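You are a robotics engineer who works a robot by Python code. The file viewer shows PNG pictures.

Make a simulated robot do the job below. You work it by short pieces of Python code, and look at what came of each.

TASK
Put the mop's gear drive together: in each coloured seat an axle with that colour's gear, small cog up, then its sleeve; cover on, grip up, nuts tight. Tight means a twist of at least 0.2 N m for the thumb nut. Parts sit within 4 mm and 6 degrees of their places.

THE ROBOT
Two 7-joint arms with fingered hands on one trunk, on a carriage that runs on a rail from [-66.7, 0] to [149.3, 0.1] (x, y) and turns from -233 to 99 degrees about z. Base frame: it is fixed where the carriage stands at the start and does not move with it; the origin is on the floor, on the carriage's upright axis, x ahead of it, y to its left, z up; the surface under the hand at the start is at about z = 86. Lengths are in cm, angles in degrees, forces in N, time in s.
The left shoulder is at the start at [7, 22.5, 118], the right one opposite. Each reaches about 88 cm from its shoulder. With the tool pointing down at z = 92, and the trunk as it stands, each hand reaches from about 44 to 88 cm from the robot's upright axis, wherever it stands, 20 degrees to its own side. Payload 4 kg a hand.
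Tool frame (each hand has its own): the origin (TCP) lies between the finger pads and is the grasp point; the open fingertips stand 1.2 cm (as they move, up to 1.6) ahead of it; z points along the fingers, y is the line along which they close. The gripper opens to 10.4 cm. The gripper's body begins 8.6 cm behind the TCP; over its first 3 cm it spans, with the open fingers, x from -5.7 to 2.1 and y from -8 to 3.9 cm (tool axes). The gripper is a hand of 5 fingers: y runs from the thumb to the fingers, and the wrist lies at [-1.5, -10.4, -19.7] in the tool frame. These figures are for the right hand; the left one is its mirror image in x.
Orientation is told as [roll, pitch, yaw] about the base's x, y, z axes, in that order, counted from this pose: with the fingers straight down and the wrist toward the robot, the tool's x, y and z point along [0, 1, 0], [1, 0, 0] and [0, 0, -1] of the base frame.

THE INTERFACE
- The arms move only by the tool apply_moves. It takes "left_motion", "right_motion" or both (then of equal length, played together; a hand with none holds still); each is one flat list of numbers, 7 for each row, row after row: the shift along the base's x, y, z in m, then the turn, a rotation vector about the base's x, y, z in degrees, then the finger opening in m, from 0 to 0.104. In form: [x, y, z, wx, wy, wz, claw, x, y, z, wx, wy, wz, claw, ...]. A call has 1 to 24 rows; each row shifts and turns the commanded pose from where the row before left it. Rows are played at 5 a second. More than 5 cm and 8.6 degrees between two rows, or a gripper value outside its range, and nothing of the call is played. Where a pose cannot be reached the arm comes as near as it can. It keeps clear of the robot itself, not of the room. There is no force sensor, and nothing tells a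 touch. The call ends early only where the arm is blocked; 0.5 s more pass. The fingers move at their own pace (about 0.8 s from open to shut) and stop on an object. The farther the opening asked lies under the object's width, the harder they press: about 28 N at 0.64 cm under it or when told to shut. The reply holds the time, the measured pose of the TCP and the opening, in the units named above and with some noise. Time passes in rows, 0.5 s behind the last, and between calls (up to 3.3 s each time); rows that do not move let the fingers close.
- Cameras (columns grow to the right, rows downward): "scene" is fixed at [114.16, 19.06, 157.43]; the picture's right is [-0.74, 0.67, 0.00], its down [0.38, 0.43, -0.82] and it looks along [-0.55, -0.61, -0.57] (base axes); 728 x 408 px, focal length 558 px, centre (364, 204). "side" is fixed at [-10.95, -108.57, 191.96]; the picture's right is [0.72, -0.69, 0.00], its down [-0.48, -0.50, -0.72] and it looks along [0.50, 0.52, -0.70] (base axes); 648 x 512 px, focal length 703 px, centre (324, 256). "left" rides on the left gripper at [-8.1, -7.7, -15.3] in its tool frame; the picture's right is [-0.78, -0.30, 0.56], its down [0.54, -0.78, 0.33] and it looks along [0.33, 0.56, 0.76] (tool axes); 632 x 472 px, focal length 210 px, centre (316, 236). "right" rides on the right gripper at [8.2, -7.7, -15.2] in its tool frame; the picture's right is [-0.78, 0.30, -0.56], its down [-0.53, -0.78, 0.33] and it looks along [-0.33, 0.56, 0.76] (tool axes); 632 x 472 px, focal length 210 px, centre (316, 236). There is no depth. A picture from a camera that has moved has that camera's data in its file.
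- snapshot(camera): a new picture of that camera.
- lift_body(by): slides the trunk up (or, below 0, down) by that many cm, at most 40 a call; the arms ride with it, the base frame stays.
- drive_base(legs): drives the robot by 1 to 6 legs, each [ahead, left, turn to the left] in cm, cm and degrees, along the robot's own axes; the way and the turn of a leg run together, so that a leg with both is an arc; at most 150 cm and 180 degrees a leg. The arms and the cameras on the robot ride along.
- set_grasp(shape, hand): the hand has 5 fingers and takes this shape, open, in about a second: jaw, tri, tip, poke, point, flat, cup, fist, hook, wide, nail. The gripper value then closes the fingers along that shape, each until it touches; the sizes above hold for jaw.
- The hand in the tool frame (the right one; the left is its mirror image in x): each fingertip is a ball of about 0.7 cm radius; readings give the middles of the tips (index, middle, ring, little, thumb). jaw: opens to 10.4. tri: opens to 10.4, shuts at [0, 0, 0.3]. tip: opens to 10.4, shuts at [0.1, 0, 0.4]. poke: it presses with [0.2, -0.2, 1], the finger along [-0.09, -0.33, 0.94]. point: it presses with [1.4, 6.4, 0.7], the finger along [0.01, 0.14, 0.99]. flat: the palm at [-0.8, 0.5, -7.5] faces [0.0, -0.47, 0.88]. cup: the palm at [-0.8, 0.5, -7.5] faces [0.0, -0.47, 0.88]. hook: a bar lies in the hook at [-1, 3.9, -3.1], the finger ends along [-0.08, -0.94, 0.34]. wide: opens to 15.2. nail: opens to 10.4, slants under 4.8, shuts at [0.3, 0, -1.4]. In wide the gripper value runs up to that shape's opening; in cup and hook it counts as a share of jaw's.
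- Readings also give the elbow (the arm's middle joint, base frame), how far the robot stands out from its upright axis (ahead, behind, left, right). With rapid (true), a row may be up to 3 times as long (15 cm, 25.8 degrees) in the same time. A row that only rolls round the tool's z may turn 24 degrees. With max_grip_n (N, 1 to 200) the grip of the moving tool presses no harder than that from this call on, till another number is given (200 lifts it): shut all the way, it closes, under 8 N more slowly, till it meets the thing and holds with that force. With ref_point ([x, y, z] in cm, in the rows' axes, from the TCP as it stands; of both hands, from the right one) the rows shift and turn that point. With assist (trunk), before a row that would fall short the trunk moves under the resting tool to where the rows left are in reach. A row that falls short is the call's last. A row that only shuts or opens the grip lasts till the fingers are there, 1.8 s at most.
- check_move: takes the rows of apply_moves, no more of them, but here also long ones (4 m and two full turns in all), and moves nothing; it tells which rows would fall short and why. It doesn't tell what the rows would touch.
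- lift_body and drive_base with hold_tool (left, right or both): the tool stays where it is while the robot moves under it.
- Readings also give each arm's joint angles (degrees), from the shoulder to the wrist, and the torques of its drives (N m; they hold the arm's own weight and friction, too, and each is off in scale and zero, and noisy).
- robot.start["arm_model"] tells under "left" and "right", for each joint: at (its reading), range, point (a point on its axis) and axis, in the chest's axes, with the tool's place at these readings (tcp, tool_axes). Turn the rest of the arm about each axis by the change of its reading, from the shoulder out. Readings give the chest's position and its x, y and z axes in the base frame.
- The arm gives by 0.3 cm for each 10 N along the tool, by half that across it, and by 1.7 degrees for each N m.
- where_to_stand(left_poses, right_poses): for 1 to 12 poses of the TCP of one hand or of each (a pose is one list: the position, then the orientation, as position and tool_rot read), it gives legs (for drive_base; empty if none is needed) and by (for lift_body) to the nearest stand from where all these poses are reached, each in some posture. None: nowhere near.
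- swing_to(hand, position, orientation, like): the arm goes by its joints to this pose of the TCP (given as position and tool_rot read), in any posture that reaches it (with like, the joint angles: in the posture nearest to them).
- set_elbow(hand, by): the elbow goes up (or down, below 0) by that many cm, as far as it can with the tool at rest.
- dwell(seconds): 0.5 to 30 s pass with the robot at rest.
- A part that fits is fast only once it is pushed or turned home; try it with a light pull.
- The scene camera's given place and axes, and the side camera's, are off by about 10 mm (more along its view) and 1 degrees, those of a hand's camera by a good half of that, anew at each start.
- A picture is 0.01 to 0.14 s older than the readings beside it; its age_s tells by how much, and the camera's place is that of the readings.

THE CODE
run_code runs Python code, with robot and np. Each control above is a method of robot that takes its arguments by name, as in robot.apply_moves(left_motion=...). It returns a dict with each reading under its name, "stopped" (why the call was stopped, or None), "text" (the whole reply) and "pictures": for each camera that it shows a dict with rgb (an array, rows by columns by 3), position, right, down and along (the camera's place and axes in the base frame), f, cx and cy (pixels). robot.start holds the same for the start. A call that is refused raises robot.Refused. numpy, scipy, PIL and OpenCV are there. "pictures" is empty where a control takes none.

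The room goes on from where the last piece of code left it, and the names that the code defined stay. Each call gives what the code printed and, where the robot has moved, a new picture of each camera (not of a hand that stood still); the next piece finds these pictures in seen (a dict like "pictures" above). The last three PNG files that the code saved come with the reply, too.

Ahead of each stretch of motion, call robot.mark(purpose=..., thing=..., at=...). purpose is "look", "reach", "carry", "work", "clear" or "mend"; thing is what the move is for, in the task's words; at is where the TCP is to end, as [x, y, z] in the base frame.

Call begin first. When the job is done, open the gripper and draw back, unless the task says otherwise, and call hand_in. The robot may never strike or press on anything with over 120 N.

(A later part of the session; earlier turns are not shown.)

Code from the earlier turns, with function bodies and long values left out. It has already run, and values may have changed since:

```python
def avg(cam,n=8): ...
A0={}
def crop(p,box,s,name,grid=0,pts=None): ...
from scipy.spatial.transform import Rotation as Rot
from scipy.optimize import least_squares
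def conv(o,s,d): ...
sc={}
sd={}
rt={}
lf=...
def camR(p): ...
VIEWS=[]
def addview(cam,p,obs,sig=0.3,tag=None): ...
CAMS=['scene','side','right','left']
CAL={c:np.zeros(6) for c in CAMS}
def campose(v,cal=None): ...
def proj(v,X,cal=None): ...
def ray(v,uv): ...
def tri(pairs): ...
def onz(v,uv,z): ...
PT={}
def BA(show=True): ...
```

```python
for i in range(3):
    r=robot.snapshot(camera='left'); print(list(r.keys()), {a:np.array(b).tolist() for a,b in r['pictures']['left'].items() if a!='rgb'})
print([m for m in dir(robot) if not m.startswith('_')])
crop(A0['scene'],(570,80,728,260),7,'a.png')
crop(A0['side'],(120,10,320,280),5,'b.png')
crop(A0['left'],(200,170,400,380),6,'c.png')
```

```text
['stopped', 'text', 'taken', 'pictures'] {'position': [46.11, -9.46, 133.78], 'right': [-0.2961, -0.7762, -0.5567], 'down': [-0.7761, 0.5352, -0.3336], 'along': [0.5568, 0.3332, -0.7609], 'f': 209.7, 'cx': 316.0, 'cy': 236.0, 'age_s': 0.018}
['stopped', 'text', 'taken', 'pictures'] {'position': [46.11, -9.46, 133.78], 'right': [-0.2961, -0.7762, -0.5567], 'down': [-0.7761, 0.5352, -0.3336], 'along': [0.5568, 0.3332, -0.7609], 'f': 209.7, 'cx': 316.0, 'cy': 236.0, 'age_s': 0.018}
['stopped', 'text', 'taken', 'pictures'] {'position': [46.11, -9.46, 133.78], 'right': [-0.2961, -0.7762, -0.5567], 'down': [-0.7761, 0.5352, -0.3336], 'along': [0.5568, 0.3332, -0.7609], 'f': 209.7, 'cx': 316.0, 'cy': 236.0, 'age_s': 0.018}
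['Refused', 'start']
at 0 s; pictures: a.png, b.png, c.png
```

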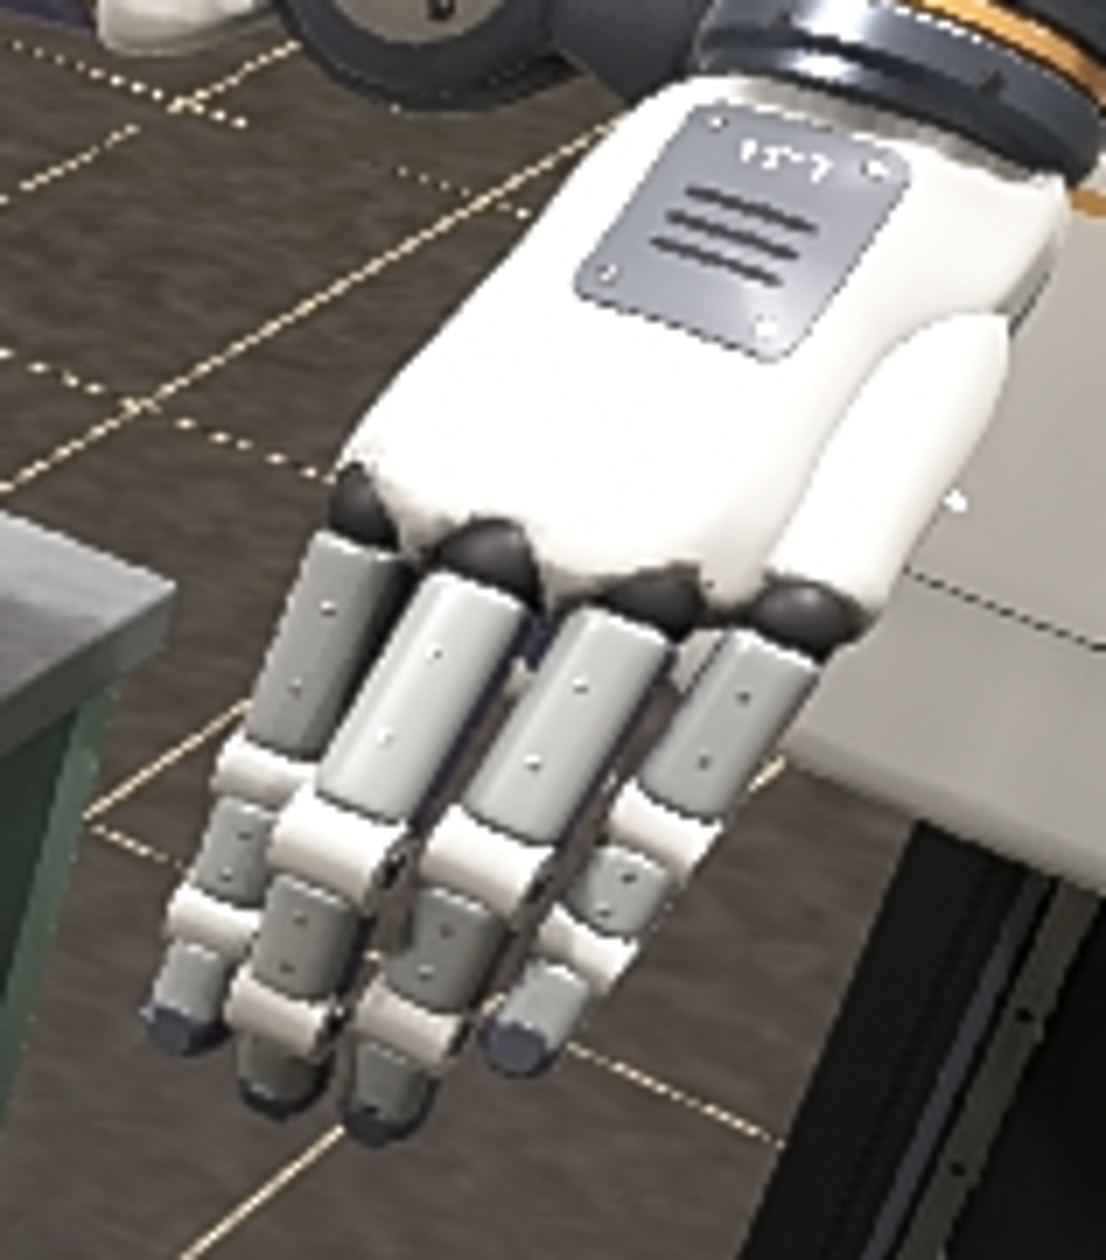

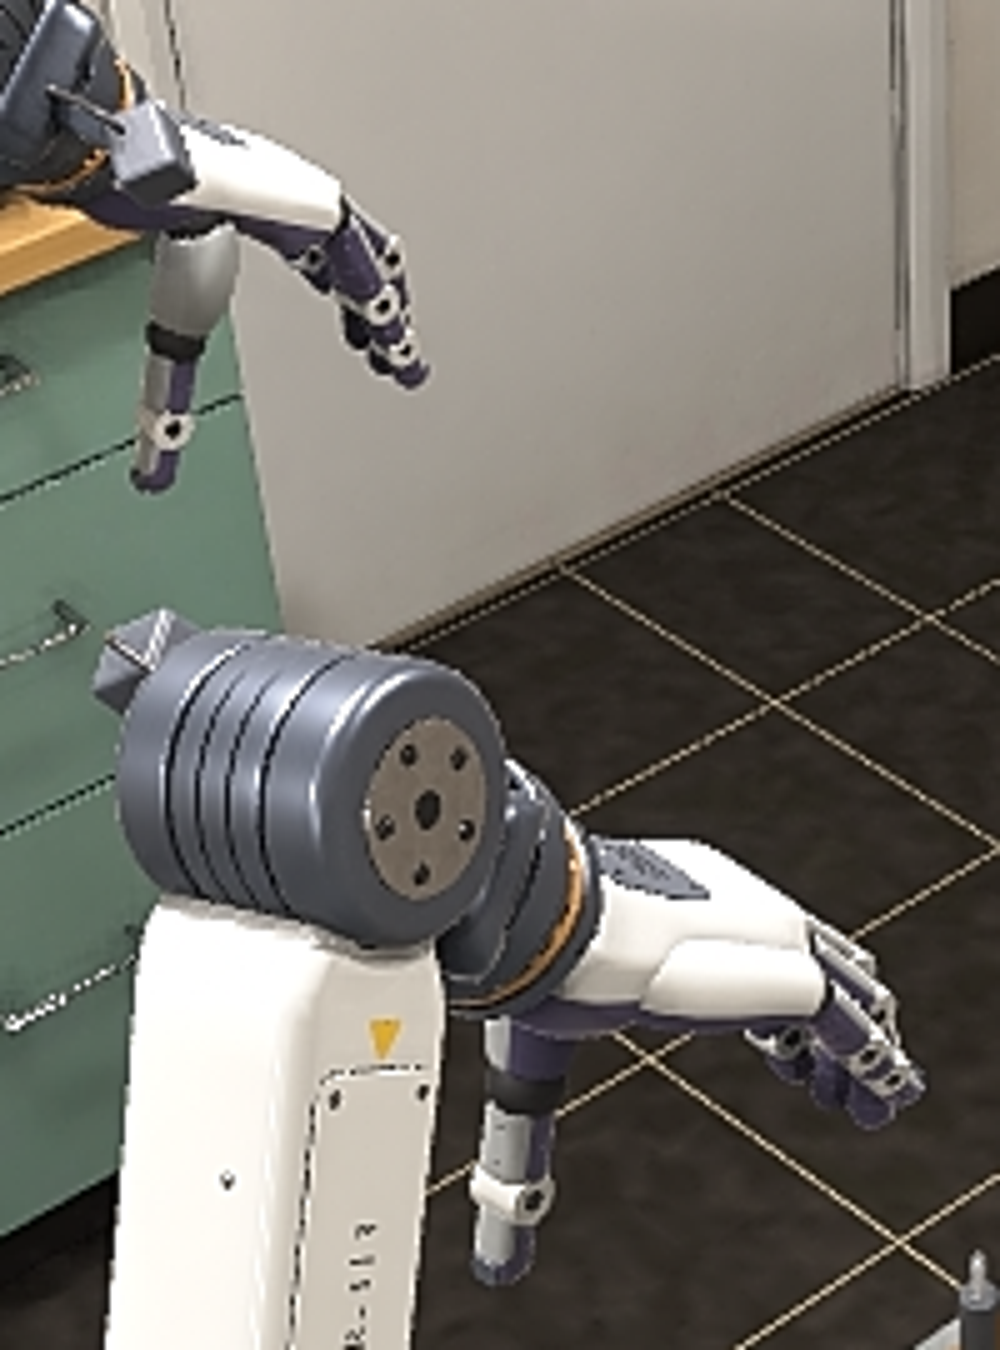

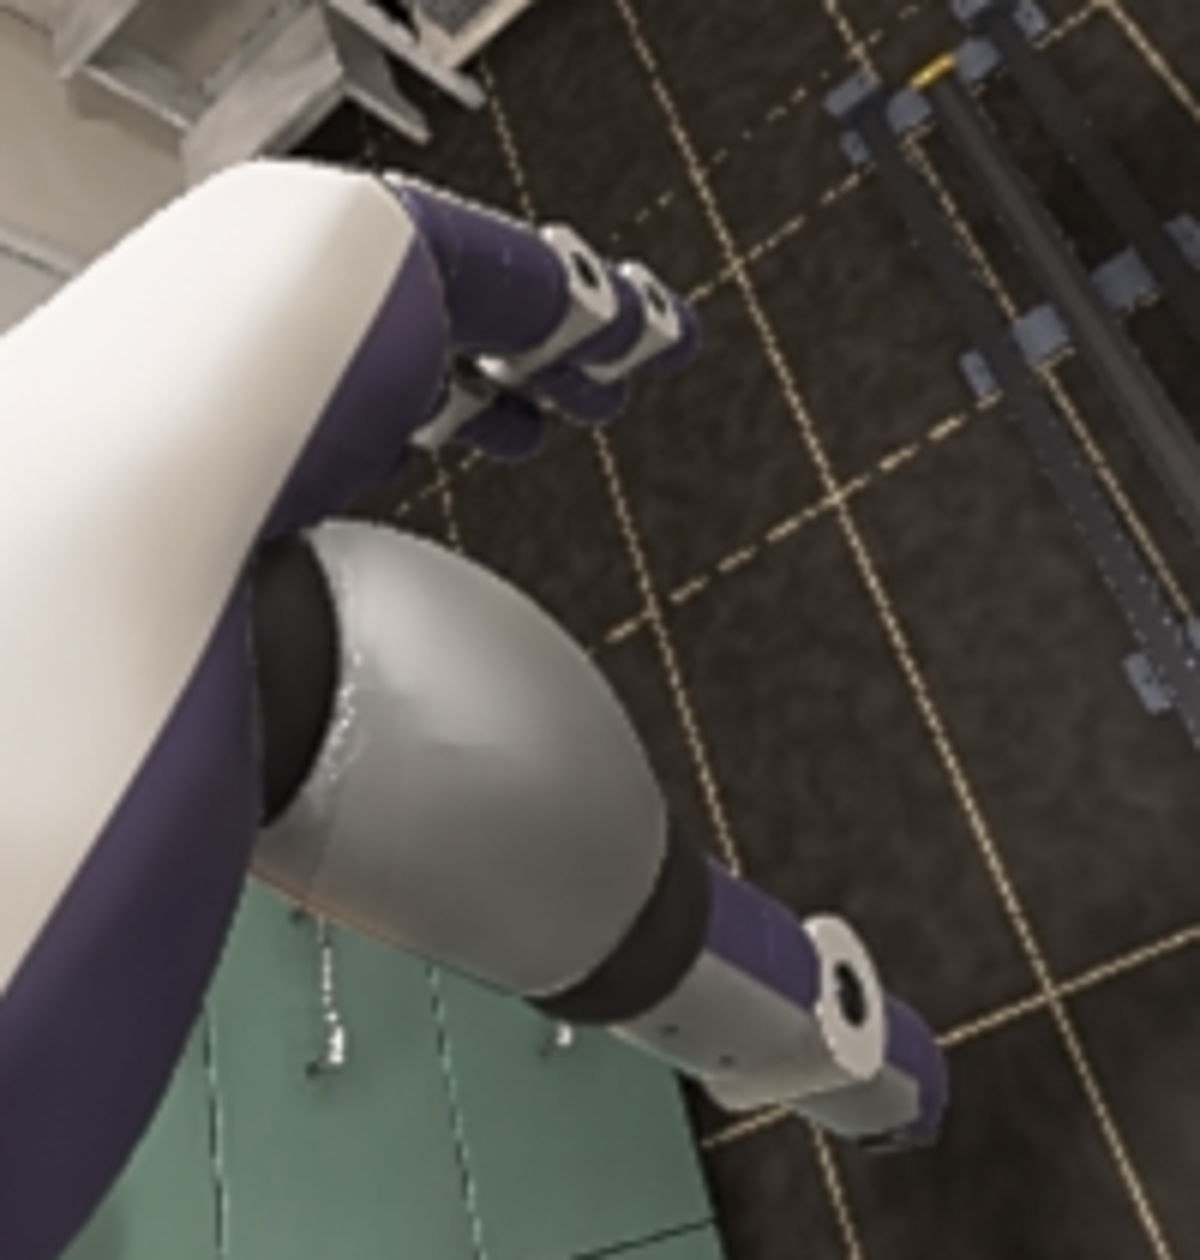

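```python
AM=robot.start['arm_model']
R0=np.array([[0,1,0],[1,0,0],[0,0,-1.]]).T
def rpy2R(rpy): return Rot.from_euler('xyz',rpy,degrees=True).as_matrix()@R0
def R2rpy(R): return Rot.from_matrix(R@R0.T).as_euler('xyz',degrees=True)
def Rz(a): return Rot.from_euler('z',a,degrees=True).as_matrix()
def RV(v): return Rot.from_rotvec(np.radians(v)).as_matrix()
def rod(a,t):
    K=np.array([[0,-a[2],a[1]],[a[2],0,-a[0]],[-a[1],a[0],0]]);return np.eye(3)+np.sin(t)*K+(1-np.cos(t))*K@K
def fk(h,q):
    m=AM[h];R=np.eye(3);t=np.zeros(3);pts=[];axs=[]
    for i in range(7):
        a=np.array(m['axis'][i]);a=a/np.linalg.norm(a);p=np.array(m['point'][i])
        pts.append(R@p+t);axs.append(R@a)
        Ri=rod(a,np.radians(q[i]-m['at'][i]));t=t+R@(p-Ri@p);R=R@Ri
    return R@np.array(m['tcp'])+t,R@np.array(m['tool_axes']).T,np.array(pts),np.array(axs)
def ik(h,p,R,stand,q0=None,it=80):
    Rb=Rz(stand[1]);pc=Rb.T@(np.array(p)-[stand[0],0,stand[2]]);Rc=Rb.T@R
    rg=np.array(AM[h]['range']);mid=rg.mean(1);half=(rg[:,1]-rg[:,0])/2
    q=np.array(q0 if q0 is not None else ([50,45,60,90,60,-60,30] if h=='right' else [50,45,-60,90,-60,60,-30]),float)
    for k in range(it):
        x,Rx,P_,A_=fk(h,q)
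        e=np.r_[(pc-x)/30,Rot.from_matrix(Rc@Rx.T).as_rotvec()]
        J=np.vstack([np.cross(A_,x-P_).T/30,A_.T]);Jp=J.T@np.linalg.inv(J@J.T+1e-3*np.eye(6))
        u=(q-mid)/half
        dq=Jp@e+(np.eye(7)-Jp@J)@(-0.25*u**3)*(k<it-10)
        dq*=min(1,0.3/(np.abs(dq).max()+1e-9))
        q=np.clip(q+np.degrees(dq),rg[:,0],rg[:,1])
    return q,np.linalg.norm(e)*30,(half-np.abs(q-mid)).min(),Rb@P_[3]+[stand[0],0,stand[2]]
for st in [(62,-90,118),(62,-90,128),(55,-80,122)]:
    print(st)
    for h,ns in (('right',['a1','a3','lR','lB','n3','lW','gB','sR','sW','pNL','pNR']),('left',['gR','gG','gY','gB','sR','sW','pNL','pNR'])):
        for n in ns:
            ok=[]
            for yaw in range(-210,40,15):
                q,e,mg,el=ik(h,PT[n]+[0,0,1],rpy2R([0,0,yaw]),st,it=40)
                ok.append('%3d'%mg if e<0.2 else '  .')
            print(h[0],'%4s'%n,''.join(ok))
print('      ',''.join('%3d'%(y/15) for y in range(-210,40,15)))
```

```text
(62, -90, 118)
r   a1   .  .  .  .  .  0  2  .  .  .  0  4  8 14 19 24 26
r   a3   .  .  .  .  .  0  .  .  .  1  5 10 16 21 26 25 18
r   lR   0  3  6  5  .  8  7  8 11 15 20 26 32 37 30 22 14
r   lB   1  3  5  6  7  9 17 27 36 42 44 42 37 30 23 15  7
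r   n3   .  7  7  9 12 16 22 30 37 43 45 44 38 31 23  .  .
r   lW   .  .  .  .  9 16 22 28 32 35 36 35 32 19  .  .  .
r   gB   .  .  .  .  .  4 12 18 23 26 28 27 24 17  .  .  .
r   sR   .  .  .  .  .  .  .  0  2  9 20 31 36 36 36 34 31
r   sW   .  .  .  .  .  .  .  .  1 15 15 17 21 26 32 35 30
r  pNL   .  .  .  .  .  .  0  7 10 15 24 27 30 31 30 29 26
r  pNR   .  .  .  .  .  7  8  6  4  3  3  6 10 15 21 26 29
l   gR  29 38 34 29 24 16  4  9  5  2  2  3  6  6  4  4  5
l   gG  34 37 32 26 16  . 11  7  4  4  5  7 11 12 12 11 11
l   gY   .  .  .  4 37 26  . 16 41 40 40 38 35 28  4  .  .
l   gB   .  .  . 22 27  9 15 34 31 27 21 14  .  .  .  .  .
l   sR  42 37 29  8  .  0 12 10 11 12 16 21 21 19 17 15 14
l   sW  47 30  8  .  .  . 21 22 24 28 23 19 16 15 12  9  8
l  pNL  31 26 21  8  .  .  1  .  .  0  3  7 12 15 13 11 10
l  pNR  39 18  .  .  .  . 19 21 24 19 15 12  9  8  7  7  6
(62, -90, 128)
r   a1   .  .  .  .  3  5  6  3  2  2  5  8 13 18 23 28 30
r   a3   .  .  1  4  5  4  2  2  3  6 10 14 20 25 30 31 24
r   lR   3  7 11 13 15 16 15 16 19 23 27 33 38 40 34 27 20
r   lB   8 10 13 16 20 24 30 37 43 48 49 46 41 34 26 19 12
r   n3   .  . 11 15 20 26 32 37 41 44 46 45 43 31  .  .  .
r   lW   .  .  .  .  . 11 17 22 26 29 30 28 20  .  .  .  .
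r   gB   .  .  .  .  .  .  6 13 18 21 22 21 16  .  .  .  .
r   sR   .  .  .  .  .  .  1  6 12 18 24 28 31 33 33 31 29
r   sW   .  .  .  .  0  5  8 11 14 20 21 23 26 31 37 38 33
r  pNL   .  .  .  .  .  .  .  .  2  8 15 24 28 30 30 28 26
r  pNR   .  .  .  .  .  1  3  2  2  6  6  9 13 18 23 29 32
l   gR  37 46 42 37 32 16 12 11  1  .  0  3 12 14 12 12 13
l   gG  41 44 39 34 21 24 20  9  2  0  3 12 16 16 16 16 16
l   gY   .  .  .  . 14 37  . 14 41 34 34 38 32 14  .  .  .
l   gB   .  .  .  . 24 15 11 30 27 22 16  4  .  .  .  .  .
l   sR  47 44 36 17  9 23 13  6  6 13 24 22 22 21 19 18 17
l   sW  45 35 15  5  1  . 17 19 26 26 21 17 15 13 13 12 11
l  pNL  33 28 23 12  .  0  4  2  2  3  6 10 15 19 18 16 15
l  pNR  40 20  3  0  0  . 22 23 22 16 12  9  7  6  6  7  9
(55, -80, 122)
r   a1   .  .  .  .  .  .  0  .  .  .  .  .  2  7 12 18 23
r   a3   .  .  .  .  0  .  .  .  .  .  .  0  5 11 16 20 24
r   lR   0  1  4  6  5  2  0  1  3  6 11 16 21 26 31 34 28
r   lB   2  4  7  9 10 11 15 23 33 38 42 47 43 37 30 23 16
r   n3   5  6  8 10 13 16 21 27 35 42 46 46 43 37 29 21 11
r   lW   .  .  .  . 11 17 23 29 34 38 40 41 39 36 14  .  .
r   gB   .  .  .  .  .  6 13 19 25 29 31 32 30 26  .  .  .
r   sR   .  .  .  .  .  .  .  2  8 13 20 29 34 35 36 35 32
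r   sW   .  .  .  .  .  .  0  1  0  5 15 17 19 24 29 35 35
r  pNL   .  .  .  .  .  .  .  .  .  2 14 25 29 31 31 30 27
r  pNR   .  .  .  .  .  .  .  .  0  2  2  3  6 11 16 21 27
l   gR  24 32 40 47 41 32  5 10 20 17 15 15 18 16 13 12 11
l   gG  30 37 46 42 34 11 25 21 18 15 14 18 19 17 16 15 14
l   gY   .  .  .  .  .  . 27  . 22 41 37 31 23  .  .  .  .
l   gB   .  .  .  .  . 22  1 24 23 19 13  3  .  .  .  .  .
l   sR  39 47 43 26  6  1 22 19 17 19 21 25 23 21 19 17 15
l   sW  42 44 23  4  .  0  . 23 25 28 24 19 16 14 12 12 10
l  pNL  33 37 32 26  5  .  .  7  5  5  7 10 15 18 16 14 12
l  pNR  39 31  8  .  .  .  . 19 21 21 16 12  9  7  7  7  8
       -14-13-12-11-10 -9 -8 -7 -6 -5 -4 -3 -2 -1  0  1  2
at 0 s; pictures: none, as the robot has not moved
```

```python
need=[('a1',[-90,-60,-30]),('a3',[-90,-60,-30]),('lR',[-90,-60]),('n3',[-90,-60]),('lW',[-90,-60]),('gB',[-90,-60]),('gY',[-90,-60,-45]),('gR',[-60,-30,0]),('gG',[-60,-30]),('gW',[-60,-30]),('sR',[-90]),('sY',[-100]),('sB',[-100]),('sW',[-25]),('bar',[-90])]
PT['bar']=np.array([66,-39.8,97.])
print(' '*16,' '.join('%4s'%n for n,_ in need))
for st in [(x,hd,z) for x,hd in [(62,-90),(70,-90),(78,-90),(70,-105),(76,-105),(80,-120)] for z in (118,128,138)]:
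    o=[]
    for n,ys in need:
        b=-1
        for yaw in ys:
            q,e,mg,el=ik('right',PT[n],rpy2R([0,0,yaw]),st,it=40)
            if e<0.2:b=max(b,mg)
        o.append('%4d'%b)
    print('%16s'%str(st),' '.join(o))
print(robot.where_to_stand(right_poses=[list(PT[n])+[0,0,y] for n,y in [('a1',-60),('a3',-60),('lR',-60),('n3',-80),('gY',-50),('gR',-30),('sR',-90),('sY',-100),('sB',-100),('sW',-25),('bar',-90)]])['text'])
```

```text
a1   a3   lR   n3   lW   gB   gY   gR   gG   gW   sR   sY   sB   sW  bar
  (62, -90, 118)    8   16   21   46   36   27   -1   -1   12    6    4    0   -1   23    7
  (62, -90, 128)   13   20   28   45   29   21   -1   -1   10    0   12   11   15   29    8
  (62, -90, 138)   24   30   41   36   15    4   -1   -1    8   -1   14   15   22   40   20
  (70, -90, 118)   12   25   32   45   42   36    1   13   24   20    3    0   -1   20    7
  (70, -90, 128)   17   29   39   49   35   30   -1   11   22   16   21   18   16   26    7
  (70, -90, 138)   27   39   49   39   23   20   -1    8   19    8   23   23   30   38   21
  (78, -90, 118)   19   27   35   44   48   43   19   26   31   31    4   -1    1   22   -1
  (78, -90, 128)   24   35   41   50   40   37   11   24   32   27   24   19   12   28    4
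  (78, -90, 138)   33   40   51   40   29   27   -1   20   28   20   31   31   25   39   15
 (70, -105, 118)   23   34   40   36   18   11   -1   -1    9   -1    9    2   -1   33   12
 (70, -105, 128)   27   38   47   29   10    1   -1   -1    9   -1   14   13   18   39   10
 (70, -105, 138)   37   43   50   19   -1   -1   -1   -1    6   -1   15   17   24   42   23
 (76, -105, 118)   27   33   43   38   23   18   -1    6   19    8    9    2    3   34   12
 (76, -105, 128)   31   38   45   32   15   10   -1    6   17    5   21   20   19   39   10
 (76, -105, 138)   41   43   53   -1   -1   -1   -1    5   15   -1   22   23   30   46   26
 (80, -120, 118)   35   39   44   -1   -1   -1   -1   -1   10   -1   18    9   14   39   21
 (80, -120, 128)   38   43   49   -1   -1   -1   -1    0    9   -1   17   18   24   41   17
 (80, -120, 138)   45   50   45   -1   -1   -1   -1   -1    7   -1   17   19   26   35   27
legs: [[37.43, 0.03, 0.0]]
by: -30.0
at 0 s; pictures: scene, side
```

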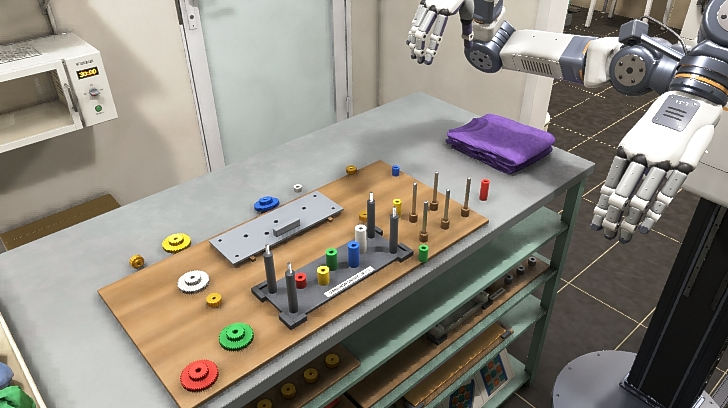

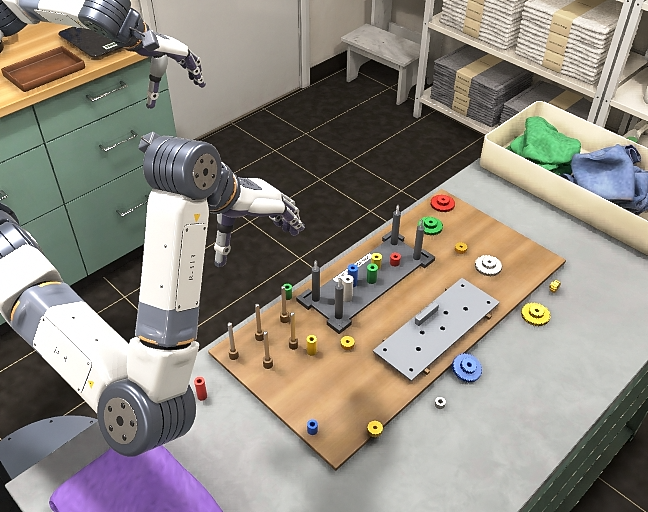

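```python
print(robot.where_to_stand(right_poses=[[55,-85,100,0,0,-90],[40,-70,100,0,0,-90]],left_poses=[[100,-85,100,0,0,-90],[112,-70,100,0,0,-90]])['text'])
# left hand as a parked observer: candidates
def lookpose(h,campos,target,roll):
    # tool pose so that hand camera sits at campos and looks at target
    p=A0[h]; Rt=R0; Ct=Rt.T@camR(p); ct=Rt.T@(p['position']-np.array(robot.start[h+'_position']))
    z=np.array(target,float)-campos; z/=np.linalg.norm(z); x=np.cross(z,[0,0,1]); x/=np.linalg.norm(x); y=np.cross(z,x)
    Rc=np.array([x,y,z]).T@Rz(roll); R=Rc@Ct.T
    return np.array(campos)-R@ct,R
CT={h:(R0.T@camR(A0[h]),R0.T@(A0[h]['position']-np.array(robot.start[h+'_position']))) for h in('left','right')}
print(CT)
st=(78,-90,130)
for pos,rpy in [((102,-52,108),(0,0,-120)),((104,-58,106),(0,0,-120)),((104,-60,108),(0,0,-140)),((106,-55,108),(0,0,-100))]:
    R=rpy2R(rpy);q,e,mg,el=ik('left',pos,R,st)
    v=dict(cam='left',R=R@CT['left'][0],t=pos+R@CT['left'][1],f=209.7,c=np.array([316,236]))
    print(pos,rpy,q,e.round(2),mg.round(),el,v['t'],[proj(v,PT[n]) for n in('sR','sW','pFL')])
```

```text
legs: None
by: None
{'left': (array([[-0.78,  0.54,  0.33],
       [-0.3 , -0.78,  0.56],
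       [ 0.56,  0.33,  0.76]]), array([ -8.1 ,  -7.58, -15.32])), 'right': (array([[-0.78, -0.53, -0.33],
       [ 0.3 , -0.78,  0.56],
       [-0.55,  0.33,  0.76]]), array([  8.08,  -7.61, -15.07]))}
(102, -52, 108) (0, 0, -120) [  77.42   68.19  -79.36  117.63 -108.18   56.47 -157.07] 0.0 15.0 [131.34 -21.19 127.21] [ 98.78 -41.39 123.32] [array([547.27, 145.63]), array([621.66,  19.55]), array([520.09, 126.28])]
(104, -58, 106) (0, 0, -120) [  78.95   62.65  -83.18  103.41 -103.66   51.98 -166.57] 0.0 5.0 [129.79 -24.11 126.9 ] [100.78 -47.39 121.32] [array([640.66, 123.39]), array([750.61, -42.18]), array([633.24,  90.96])]
(104, -60, 108) (0, 0, -140) [ 77.91  58.03 -76.91  91.12 -83.77  57.86 158.87] 0.0 13.0 [128.31 -26.32 126.33] [104.6  -48.92 123.32] [array([534.3 , 110.12]), array([545.13,   8.35]), array([523.45,  87.29])]
(106, -55, 108) (0, 0, -100) [  79.36   67.64  -81.4   114.62 -118.3    61.62 -137.26] 0.0 29.0 [131.19 -21.57 127.57] [ 99.34 -46.13 123.32] [array([747.41, 178.2 ]), array([1097.81,  -31.78]), array([743.14, 142.94])]
at 0 s; pictures: scene, side
```

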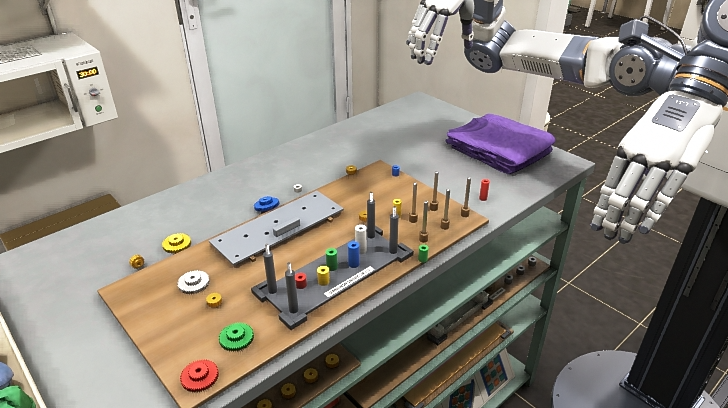

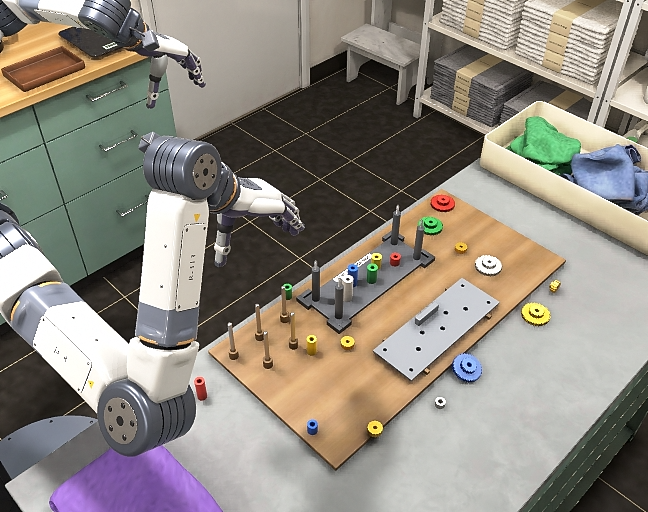

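```python
LOG=[]
def keep(r,show=True):
    global S
    S=r; LOG.append({k:v for k,v in r.items() if k!='pictures'})
    if show: print(r['text'])
    return r
robot.mark(purpose='reach',thing='axle',at=[46.5,-39.7,104])
keep(robot.lift_body(by=12),False)
keep(robot.drive_base(legs=[[78.5,0,0],[0,0,-90]]))
keep(robot.set_grasp(shape='tri',hand='right'))
```

```text
time_s: 10.0
left_position: [77.12, -53.59, 130.47]
left_tool_rot: [0.1, 0.0, -89.8]
left_opening: 10.34
left_shape: jaw
left_fingertips: [[-0.59, 5.77, 0.33], [1.16, 5.85, 0.43], [2.85, 5.99, 0.0], [4.28, 5.68, -1.93], [0.07, -5.91, 0.18]]
left_joint angles: [113.2, 17.4, -82.6, 95.9, -102.8, 94.5, -102.9]
left_joint torques: [16.2, 0.74, 7.9, -3.58, -0.74, -0.01, 0.08]
left_elbow: [109.15, -37.12, 143.03]
right_position: [31.21, -34.82, 133.17]
right_tool_rot: [0.0, -0.1, -89.9]
right_opening: 10.37
right_shape: jaw
right_fingertips: [[0.61, 5.8, 0.22], [-1.14, 5.94, 0.44], [-2.8, 5.82, 0.0], [-4.31, 5.67, -1.91], [0.0, -5.98, 0.22]]
right_joint angles: [6.8, 80.4, 51.1, 114.9, 91.0, -112.1, 18.7]
right_joint torques: [5.2, 18.84, 3.56, -2.14, 0.04, 0.56, 0.07]
right_elbow: [22.25, -9.1, 126.07]
trunk travel left (down, up): [-79.4, 14.6]
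robot x, y, heading: [78.63, -0.51, -89.9]
stands out: [61.3, 22.8, 92.8, 167.2]
chest position: [78.48, 0.18, 129.95]
chest axes: [[0.0025, -1.0, 0.0002], [1.0, 0.0025, 0.0004], [-0.0004, 0.0002, 1.0]]
time_s: 10.9
left_position: [77.33, -53.68, 130.45]
left_tool_rot: [0.0, 0.0, -89.8]
left_opening: 10.34
left_shape: jaw
left_fingertips: [[-0.59, 5.77, 0.33], [1.16, 5.85, 0.43], [2.85, 5.99, 0.0], [4.28, 5.68, -1.93], [0.07, -5.91, 0.18]]
left_joint angles: [113.2, 17.5, -82.6, 95.9, -102.8, 94.5, -102.9]
left_joint torques: [16.8, -0.31, 8.15, -4.01, -0.68, 0.03, -0.02]
left_elbow: [109.18, -37.03, 143.09]
right_position: [31.36, -34.89, 133.24]
right_tool_rot: [0.1, 0.1, -89.8]
right_opening: 10.2
right_shape: tri
right_fingertips: [[0.88, 5.84, 0.26], [-0.91, 5.93, 0.41], [-2.44, -0.69, -5.3], [-3.67, -0.94, -5.65], [0.0, -5.98, 0.22]]
right_joint angles: [6.8, 80.5, 51.1, 114.9, 91.0, -112.1, 18.8]
right_joint torques: [5.75, 18.52, 3.52, -2.08, 0.01, 0.59, 0.09]
right_elbow: [22.24, -8.92, 125.84]
trunk travel left (down, up): [-79.4, 14.6]
robot x, y, heading: [78.63, -0.51, -89.8]
stands out: [61.3, 22.8, 92.8, 167.2]
chest position: [78.53, 0.16, 129.95]
chest axes: [[0.0031, -1.0, 0.0], [1.0, 0.0031, -0.0001], [0.0001, 0.0, 1.0]]
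at 11 s; pictures: scene, right, left, side
```

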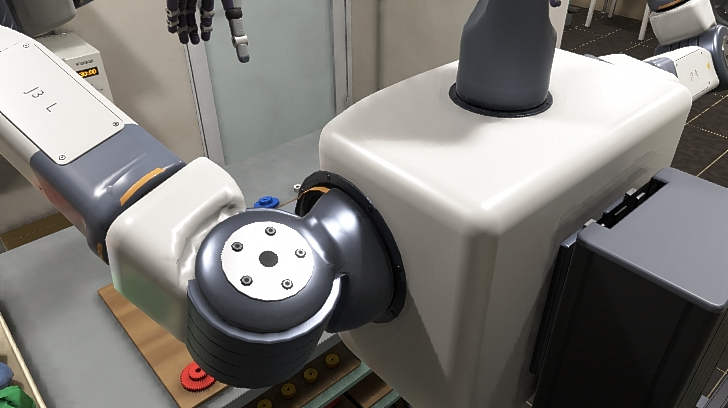

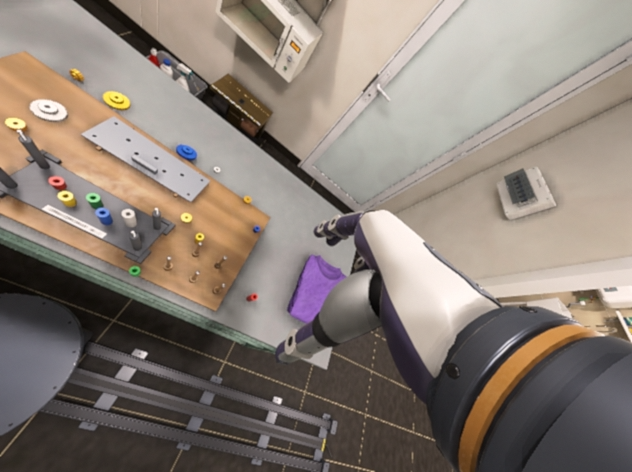

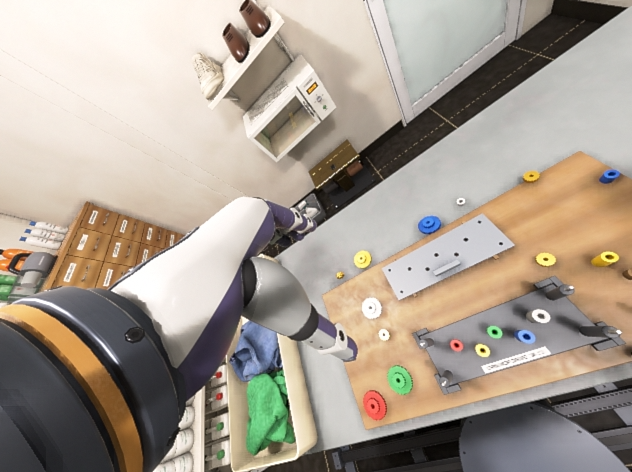

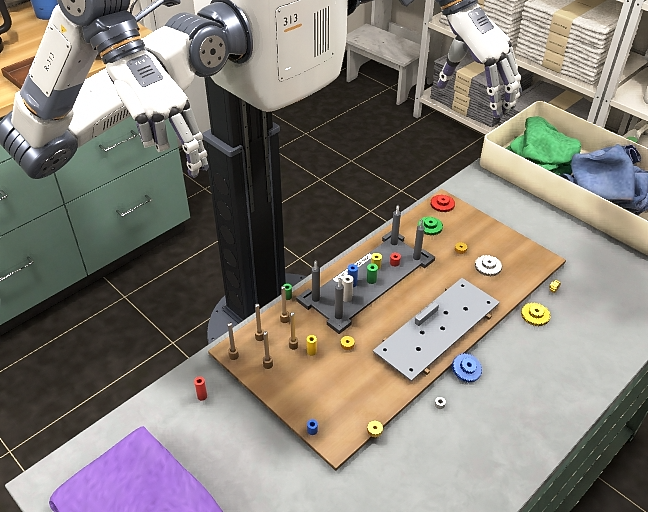

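```python
from scipy import ndimage as ndi
def mkview(cam,p,tag=None): return dict(cam=cam,R=camR(p),t=np.array(p['position'],float),f=p['f'],c=np.array([p['cx'],p['cy']]),obs={},sig=0.3,tag=tag,rgb=p['rgb'])
def samp(img,uv):
    uv=np.asarray(uv);sh=uv.shape[:-1];u=uv.reshape(-1,2)
    if img.ndim==2: return ndi.map_coordinates(img,[u[:,1]-.5,u[:,0]-.5],order=1,mode='nearest').reshape(sh)
    return np.stack([ndi.map_coordinates(img[...,k].astype(float),[u[:,1]-.5,u[:,0]-.5],order=1,mode='nearest') for k in range(3)],-1).reshape(sh+(3,))
HR={'s':(.47,1.1),'l':(.47,.85),'g':(.47,1.2),'c':(.45,1.1),'n':(.35,1.1)}
def findhole(v,X,rh,ro,search=3,n=np.array([0,0,1.])):
    g=v['rgb'].astype(float).max(2)
    e1=np.cross(n,[0,1,0]);e1/=np.linalg.norm(e1);e2=np.cross(n,e1)
    a=np.linspace(0,2*np.pi,24,endpoint=False);C=np.outer(np.cos(a),e1)+np.outer(np.sin(a),e2)
    uv=proj(v,X)
    if not(6<uv[0]<g.shape[1]-6 and 6<uv[1]<g.shape[0]-6): return None
    inn=np.concatenate([proj(v,X+C*rh*k)-uv for k in(.3,.6)]);out=proj(v,X+C*(rh+ro)/2*1.05)-uv
    d=np.arange(-search,search+.01,.25);G=np.stack(np.meshgrid(d,d),-1).reshape(-1,1,2)+uv
    I=samp(g,G+inn).mean(1);O=samp(g,G+out);sc_=np.percentile(O,20,axis=1)-I
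    k=sc_.argmax();c=G[k,0];o=np.median(O[k])
    if sc_[k]<12: return None
    xy=np.stack(np.meshgrid(np.linspace(-1,1,41),np.linspace(-1,1,41)),-1).reshape(-1,2);xy=xy[np.hypot(*xy.T)<=1]*(rh+ro)/2
    off=proj(v,X+np.outer(xy[:,0],e1)+np.outer(xy[:,1],e2))-uv
    for _ in range(4):
        val=samp(g,c+off);lo=np.percentile(val,15)
        w=np.clip((o-val)/(o-lo)-.25,0,.5);c=c+(off*w[:,None]).sum(0)/w.sum()
    return c,sc_[k]
HOLES=[n for n in PT if n[0] in 'slgcn']
def autoview(cam,p,tag,names=None,search=4,add=True,tol=1.0):
    v=mkview(cam,p,tag);res={}
    for n in (names or HOLES):
        R,t=campose(v)
        if (PT[n]-t)@R[:,2]<5: continue
        o=findhole(v,PT[n],*HR[n[0]],search=search)
        if o is not None: res[n]=o[0]
    if len(res)>=4:
        ns=list(res);X=np.array([PT[n] for n in ns]);U=np.array([res[n] for n in ns])
        f=lambda e:np.r_[(proj(v,X,{cam:CAL[cam]+e})-U).ravel(),e*.3]
        s=least_squares(f,np.zeros(6),loss='cauchy',f_scale=.4);E=np.hypot(*f(s.x)[:-6].reshape(-1,2).T)
        res={n:res[n] for n,e in zip(ns,E) if e<tol}
        print(tag,'shift',s.x,'kept',len(res),'drop',[n for n,e in zip(ns,E) if e>=tol])
    v['obs']=res
    if add: VIEWS.append(v)
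    return v
A1={c:avg(c,4)[0] for c in('right','left')}
for h in('right','left'):
    p=A1[h];R=rpy2R(S[h+'_tool_rot']);print(h,p['position'],R.T@(p['position']-np.array(S[h+'_position'])),Rot.from_matrix(camR(p)@CT[h][0].T@R0.T).as_euler('xyz',degrees=True))
    v=autoview(h,p,h+'1')
    crop(p,(0,30,290,330) if h=='right' else (330,140,632,440),5,h+'.png',pts=list(v['obs'].values()))
BA()
```

```text
right [ 39.55 -27.28 148.29] [  8.24  -7.61 -15.02] [ -0.22   0.07 -89.86]
right1 shift [-0.02 -0.21  0.34  0.16 -0.07  0.08] kept 24 drop ['lB']
left [ 69.09 -45.92 145.9 ] [ -8.21  -7.79 -15.45] [  0.08   0.17 -89.79]
left1 shift [ 0.22 -0.31  0.26  0.13 -0.23 -0.23] kept 25 drop []
{'scene': array([ 0.1 ,  0.19,  0.97,  0.3 , -0.36,  0.02]), 'side': array([-0.08,  0.5 ,  0.3 ,  0.2 ,  0.49,  0.24]), 'right': array([ 0.31, -0.82, -0.82, -0.01,  0.08, -0.37]), 'left': array([ 0.34, -0.05,  0.38,  0.3 , -0.51,  0.05])}
scene None rms 0.12 {}
side None rms 0.12 {}
right None rms 0.12 {}
left None rms 0.19 {}
right right1 rms 0.14 {}
left left1 rms 0.11 {}
a1 [ 46.68 -39.39  96.1 ]
a2 [ 40.35 -39.37  96.07]
a3 [ 33.95 -39.36  96.12]
a4 [ 43.52 -45.35  96.05]
a5 [ 37.12 -45.31  96.1 ]
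bFL [100.87 -68.59  86.74]
bFR [ 31.32 -68.56  86.75]
bNL [100.69 -35.05  86.75]
bNR [ 31.33 -35.03  86.75]
cA [ 77.82 -64.91  88.18]
cB [ 77.81 -58.55  88.18]
cBl [ 62.51 -60.69  88.17]
cC [ 54.35 -64.9   88.18]
cD [ 54.35 -58.56  88.18]
cG [ 66.07 -62.76  88.18]
cR [ 73.24 -62.77  88.18]
cW [ 58.93 -62.76  88.18]
cY [ 69.67 -60.69  88.17]
gB [ 62.99 -71.46  87.9 ]
gG [ 88.08 -41.9   88.54]
gR [ 96.22 -38.9   88.54]
gW [ 87.08 -58.35  88.53]
gY [ 83.67 -72.51  87.27]
k1 [ 79.51 -66.35  88.16]
k2 [ 79.49 -57.07  88.07]
k3 [ 52.71 -57.03  88.03]
k4 [ 52.65 -66.4   88.08]
lB [ 33.46 -60.91  88.79]
lG [ 51.15 -35.23  89.82]
lR [ 24.71 -41.62  90.43]
lW [ 53.72 -72.38  86.69]
lY [ 45.03 -48.72  90.65]
n1 [ 86.77 -51.31  88.28]
n2 [ 50.79 -52.37  88.25]
n3 [ 40.84 -68.48  88.18]
pFL [ 77.79 -46.47  98.22]
pFR [ 54.37 -46.53  98.23]
pNL [ 77.78 -40.2   98.32]
pNR [ 54.42 -40.07  98.33]
sB [ 62.52 -42.3   92.33]
sG [ 66.12 -44.36  91.45]
sR [ 73.26 -44.39  89.64]
sW [ 58.93 -44.35  93.21]
sY [ 69.67 -42.31  90.55]
at 11 s; pictures: right.png, left.png
```

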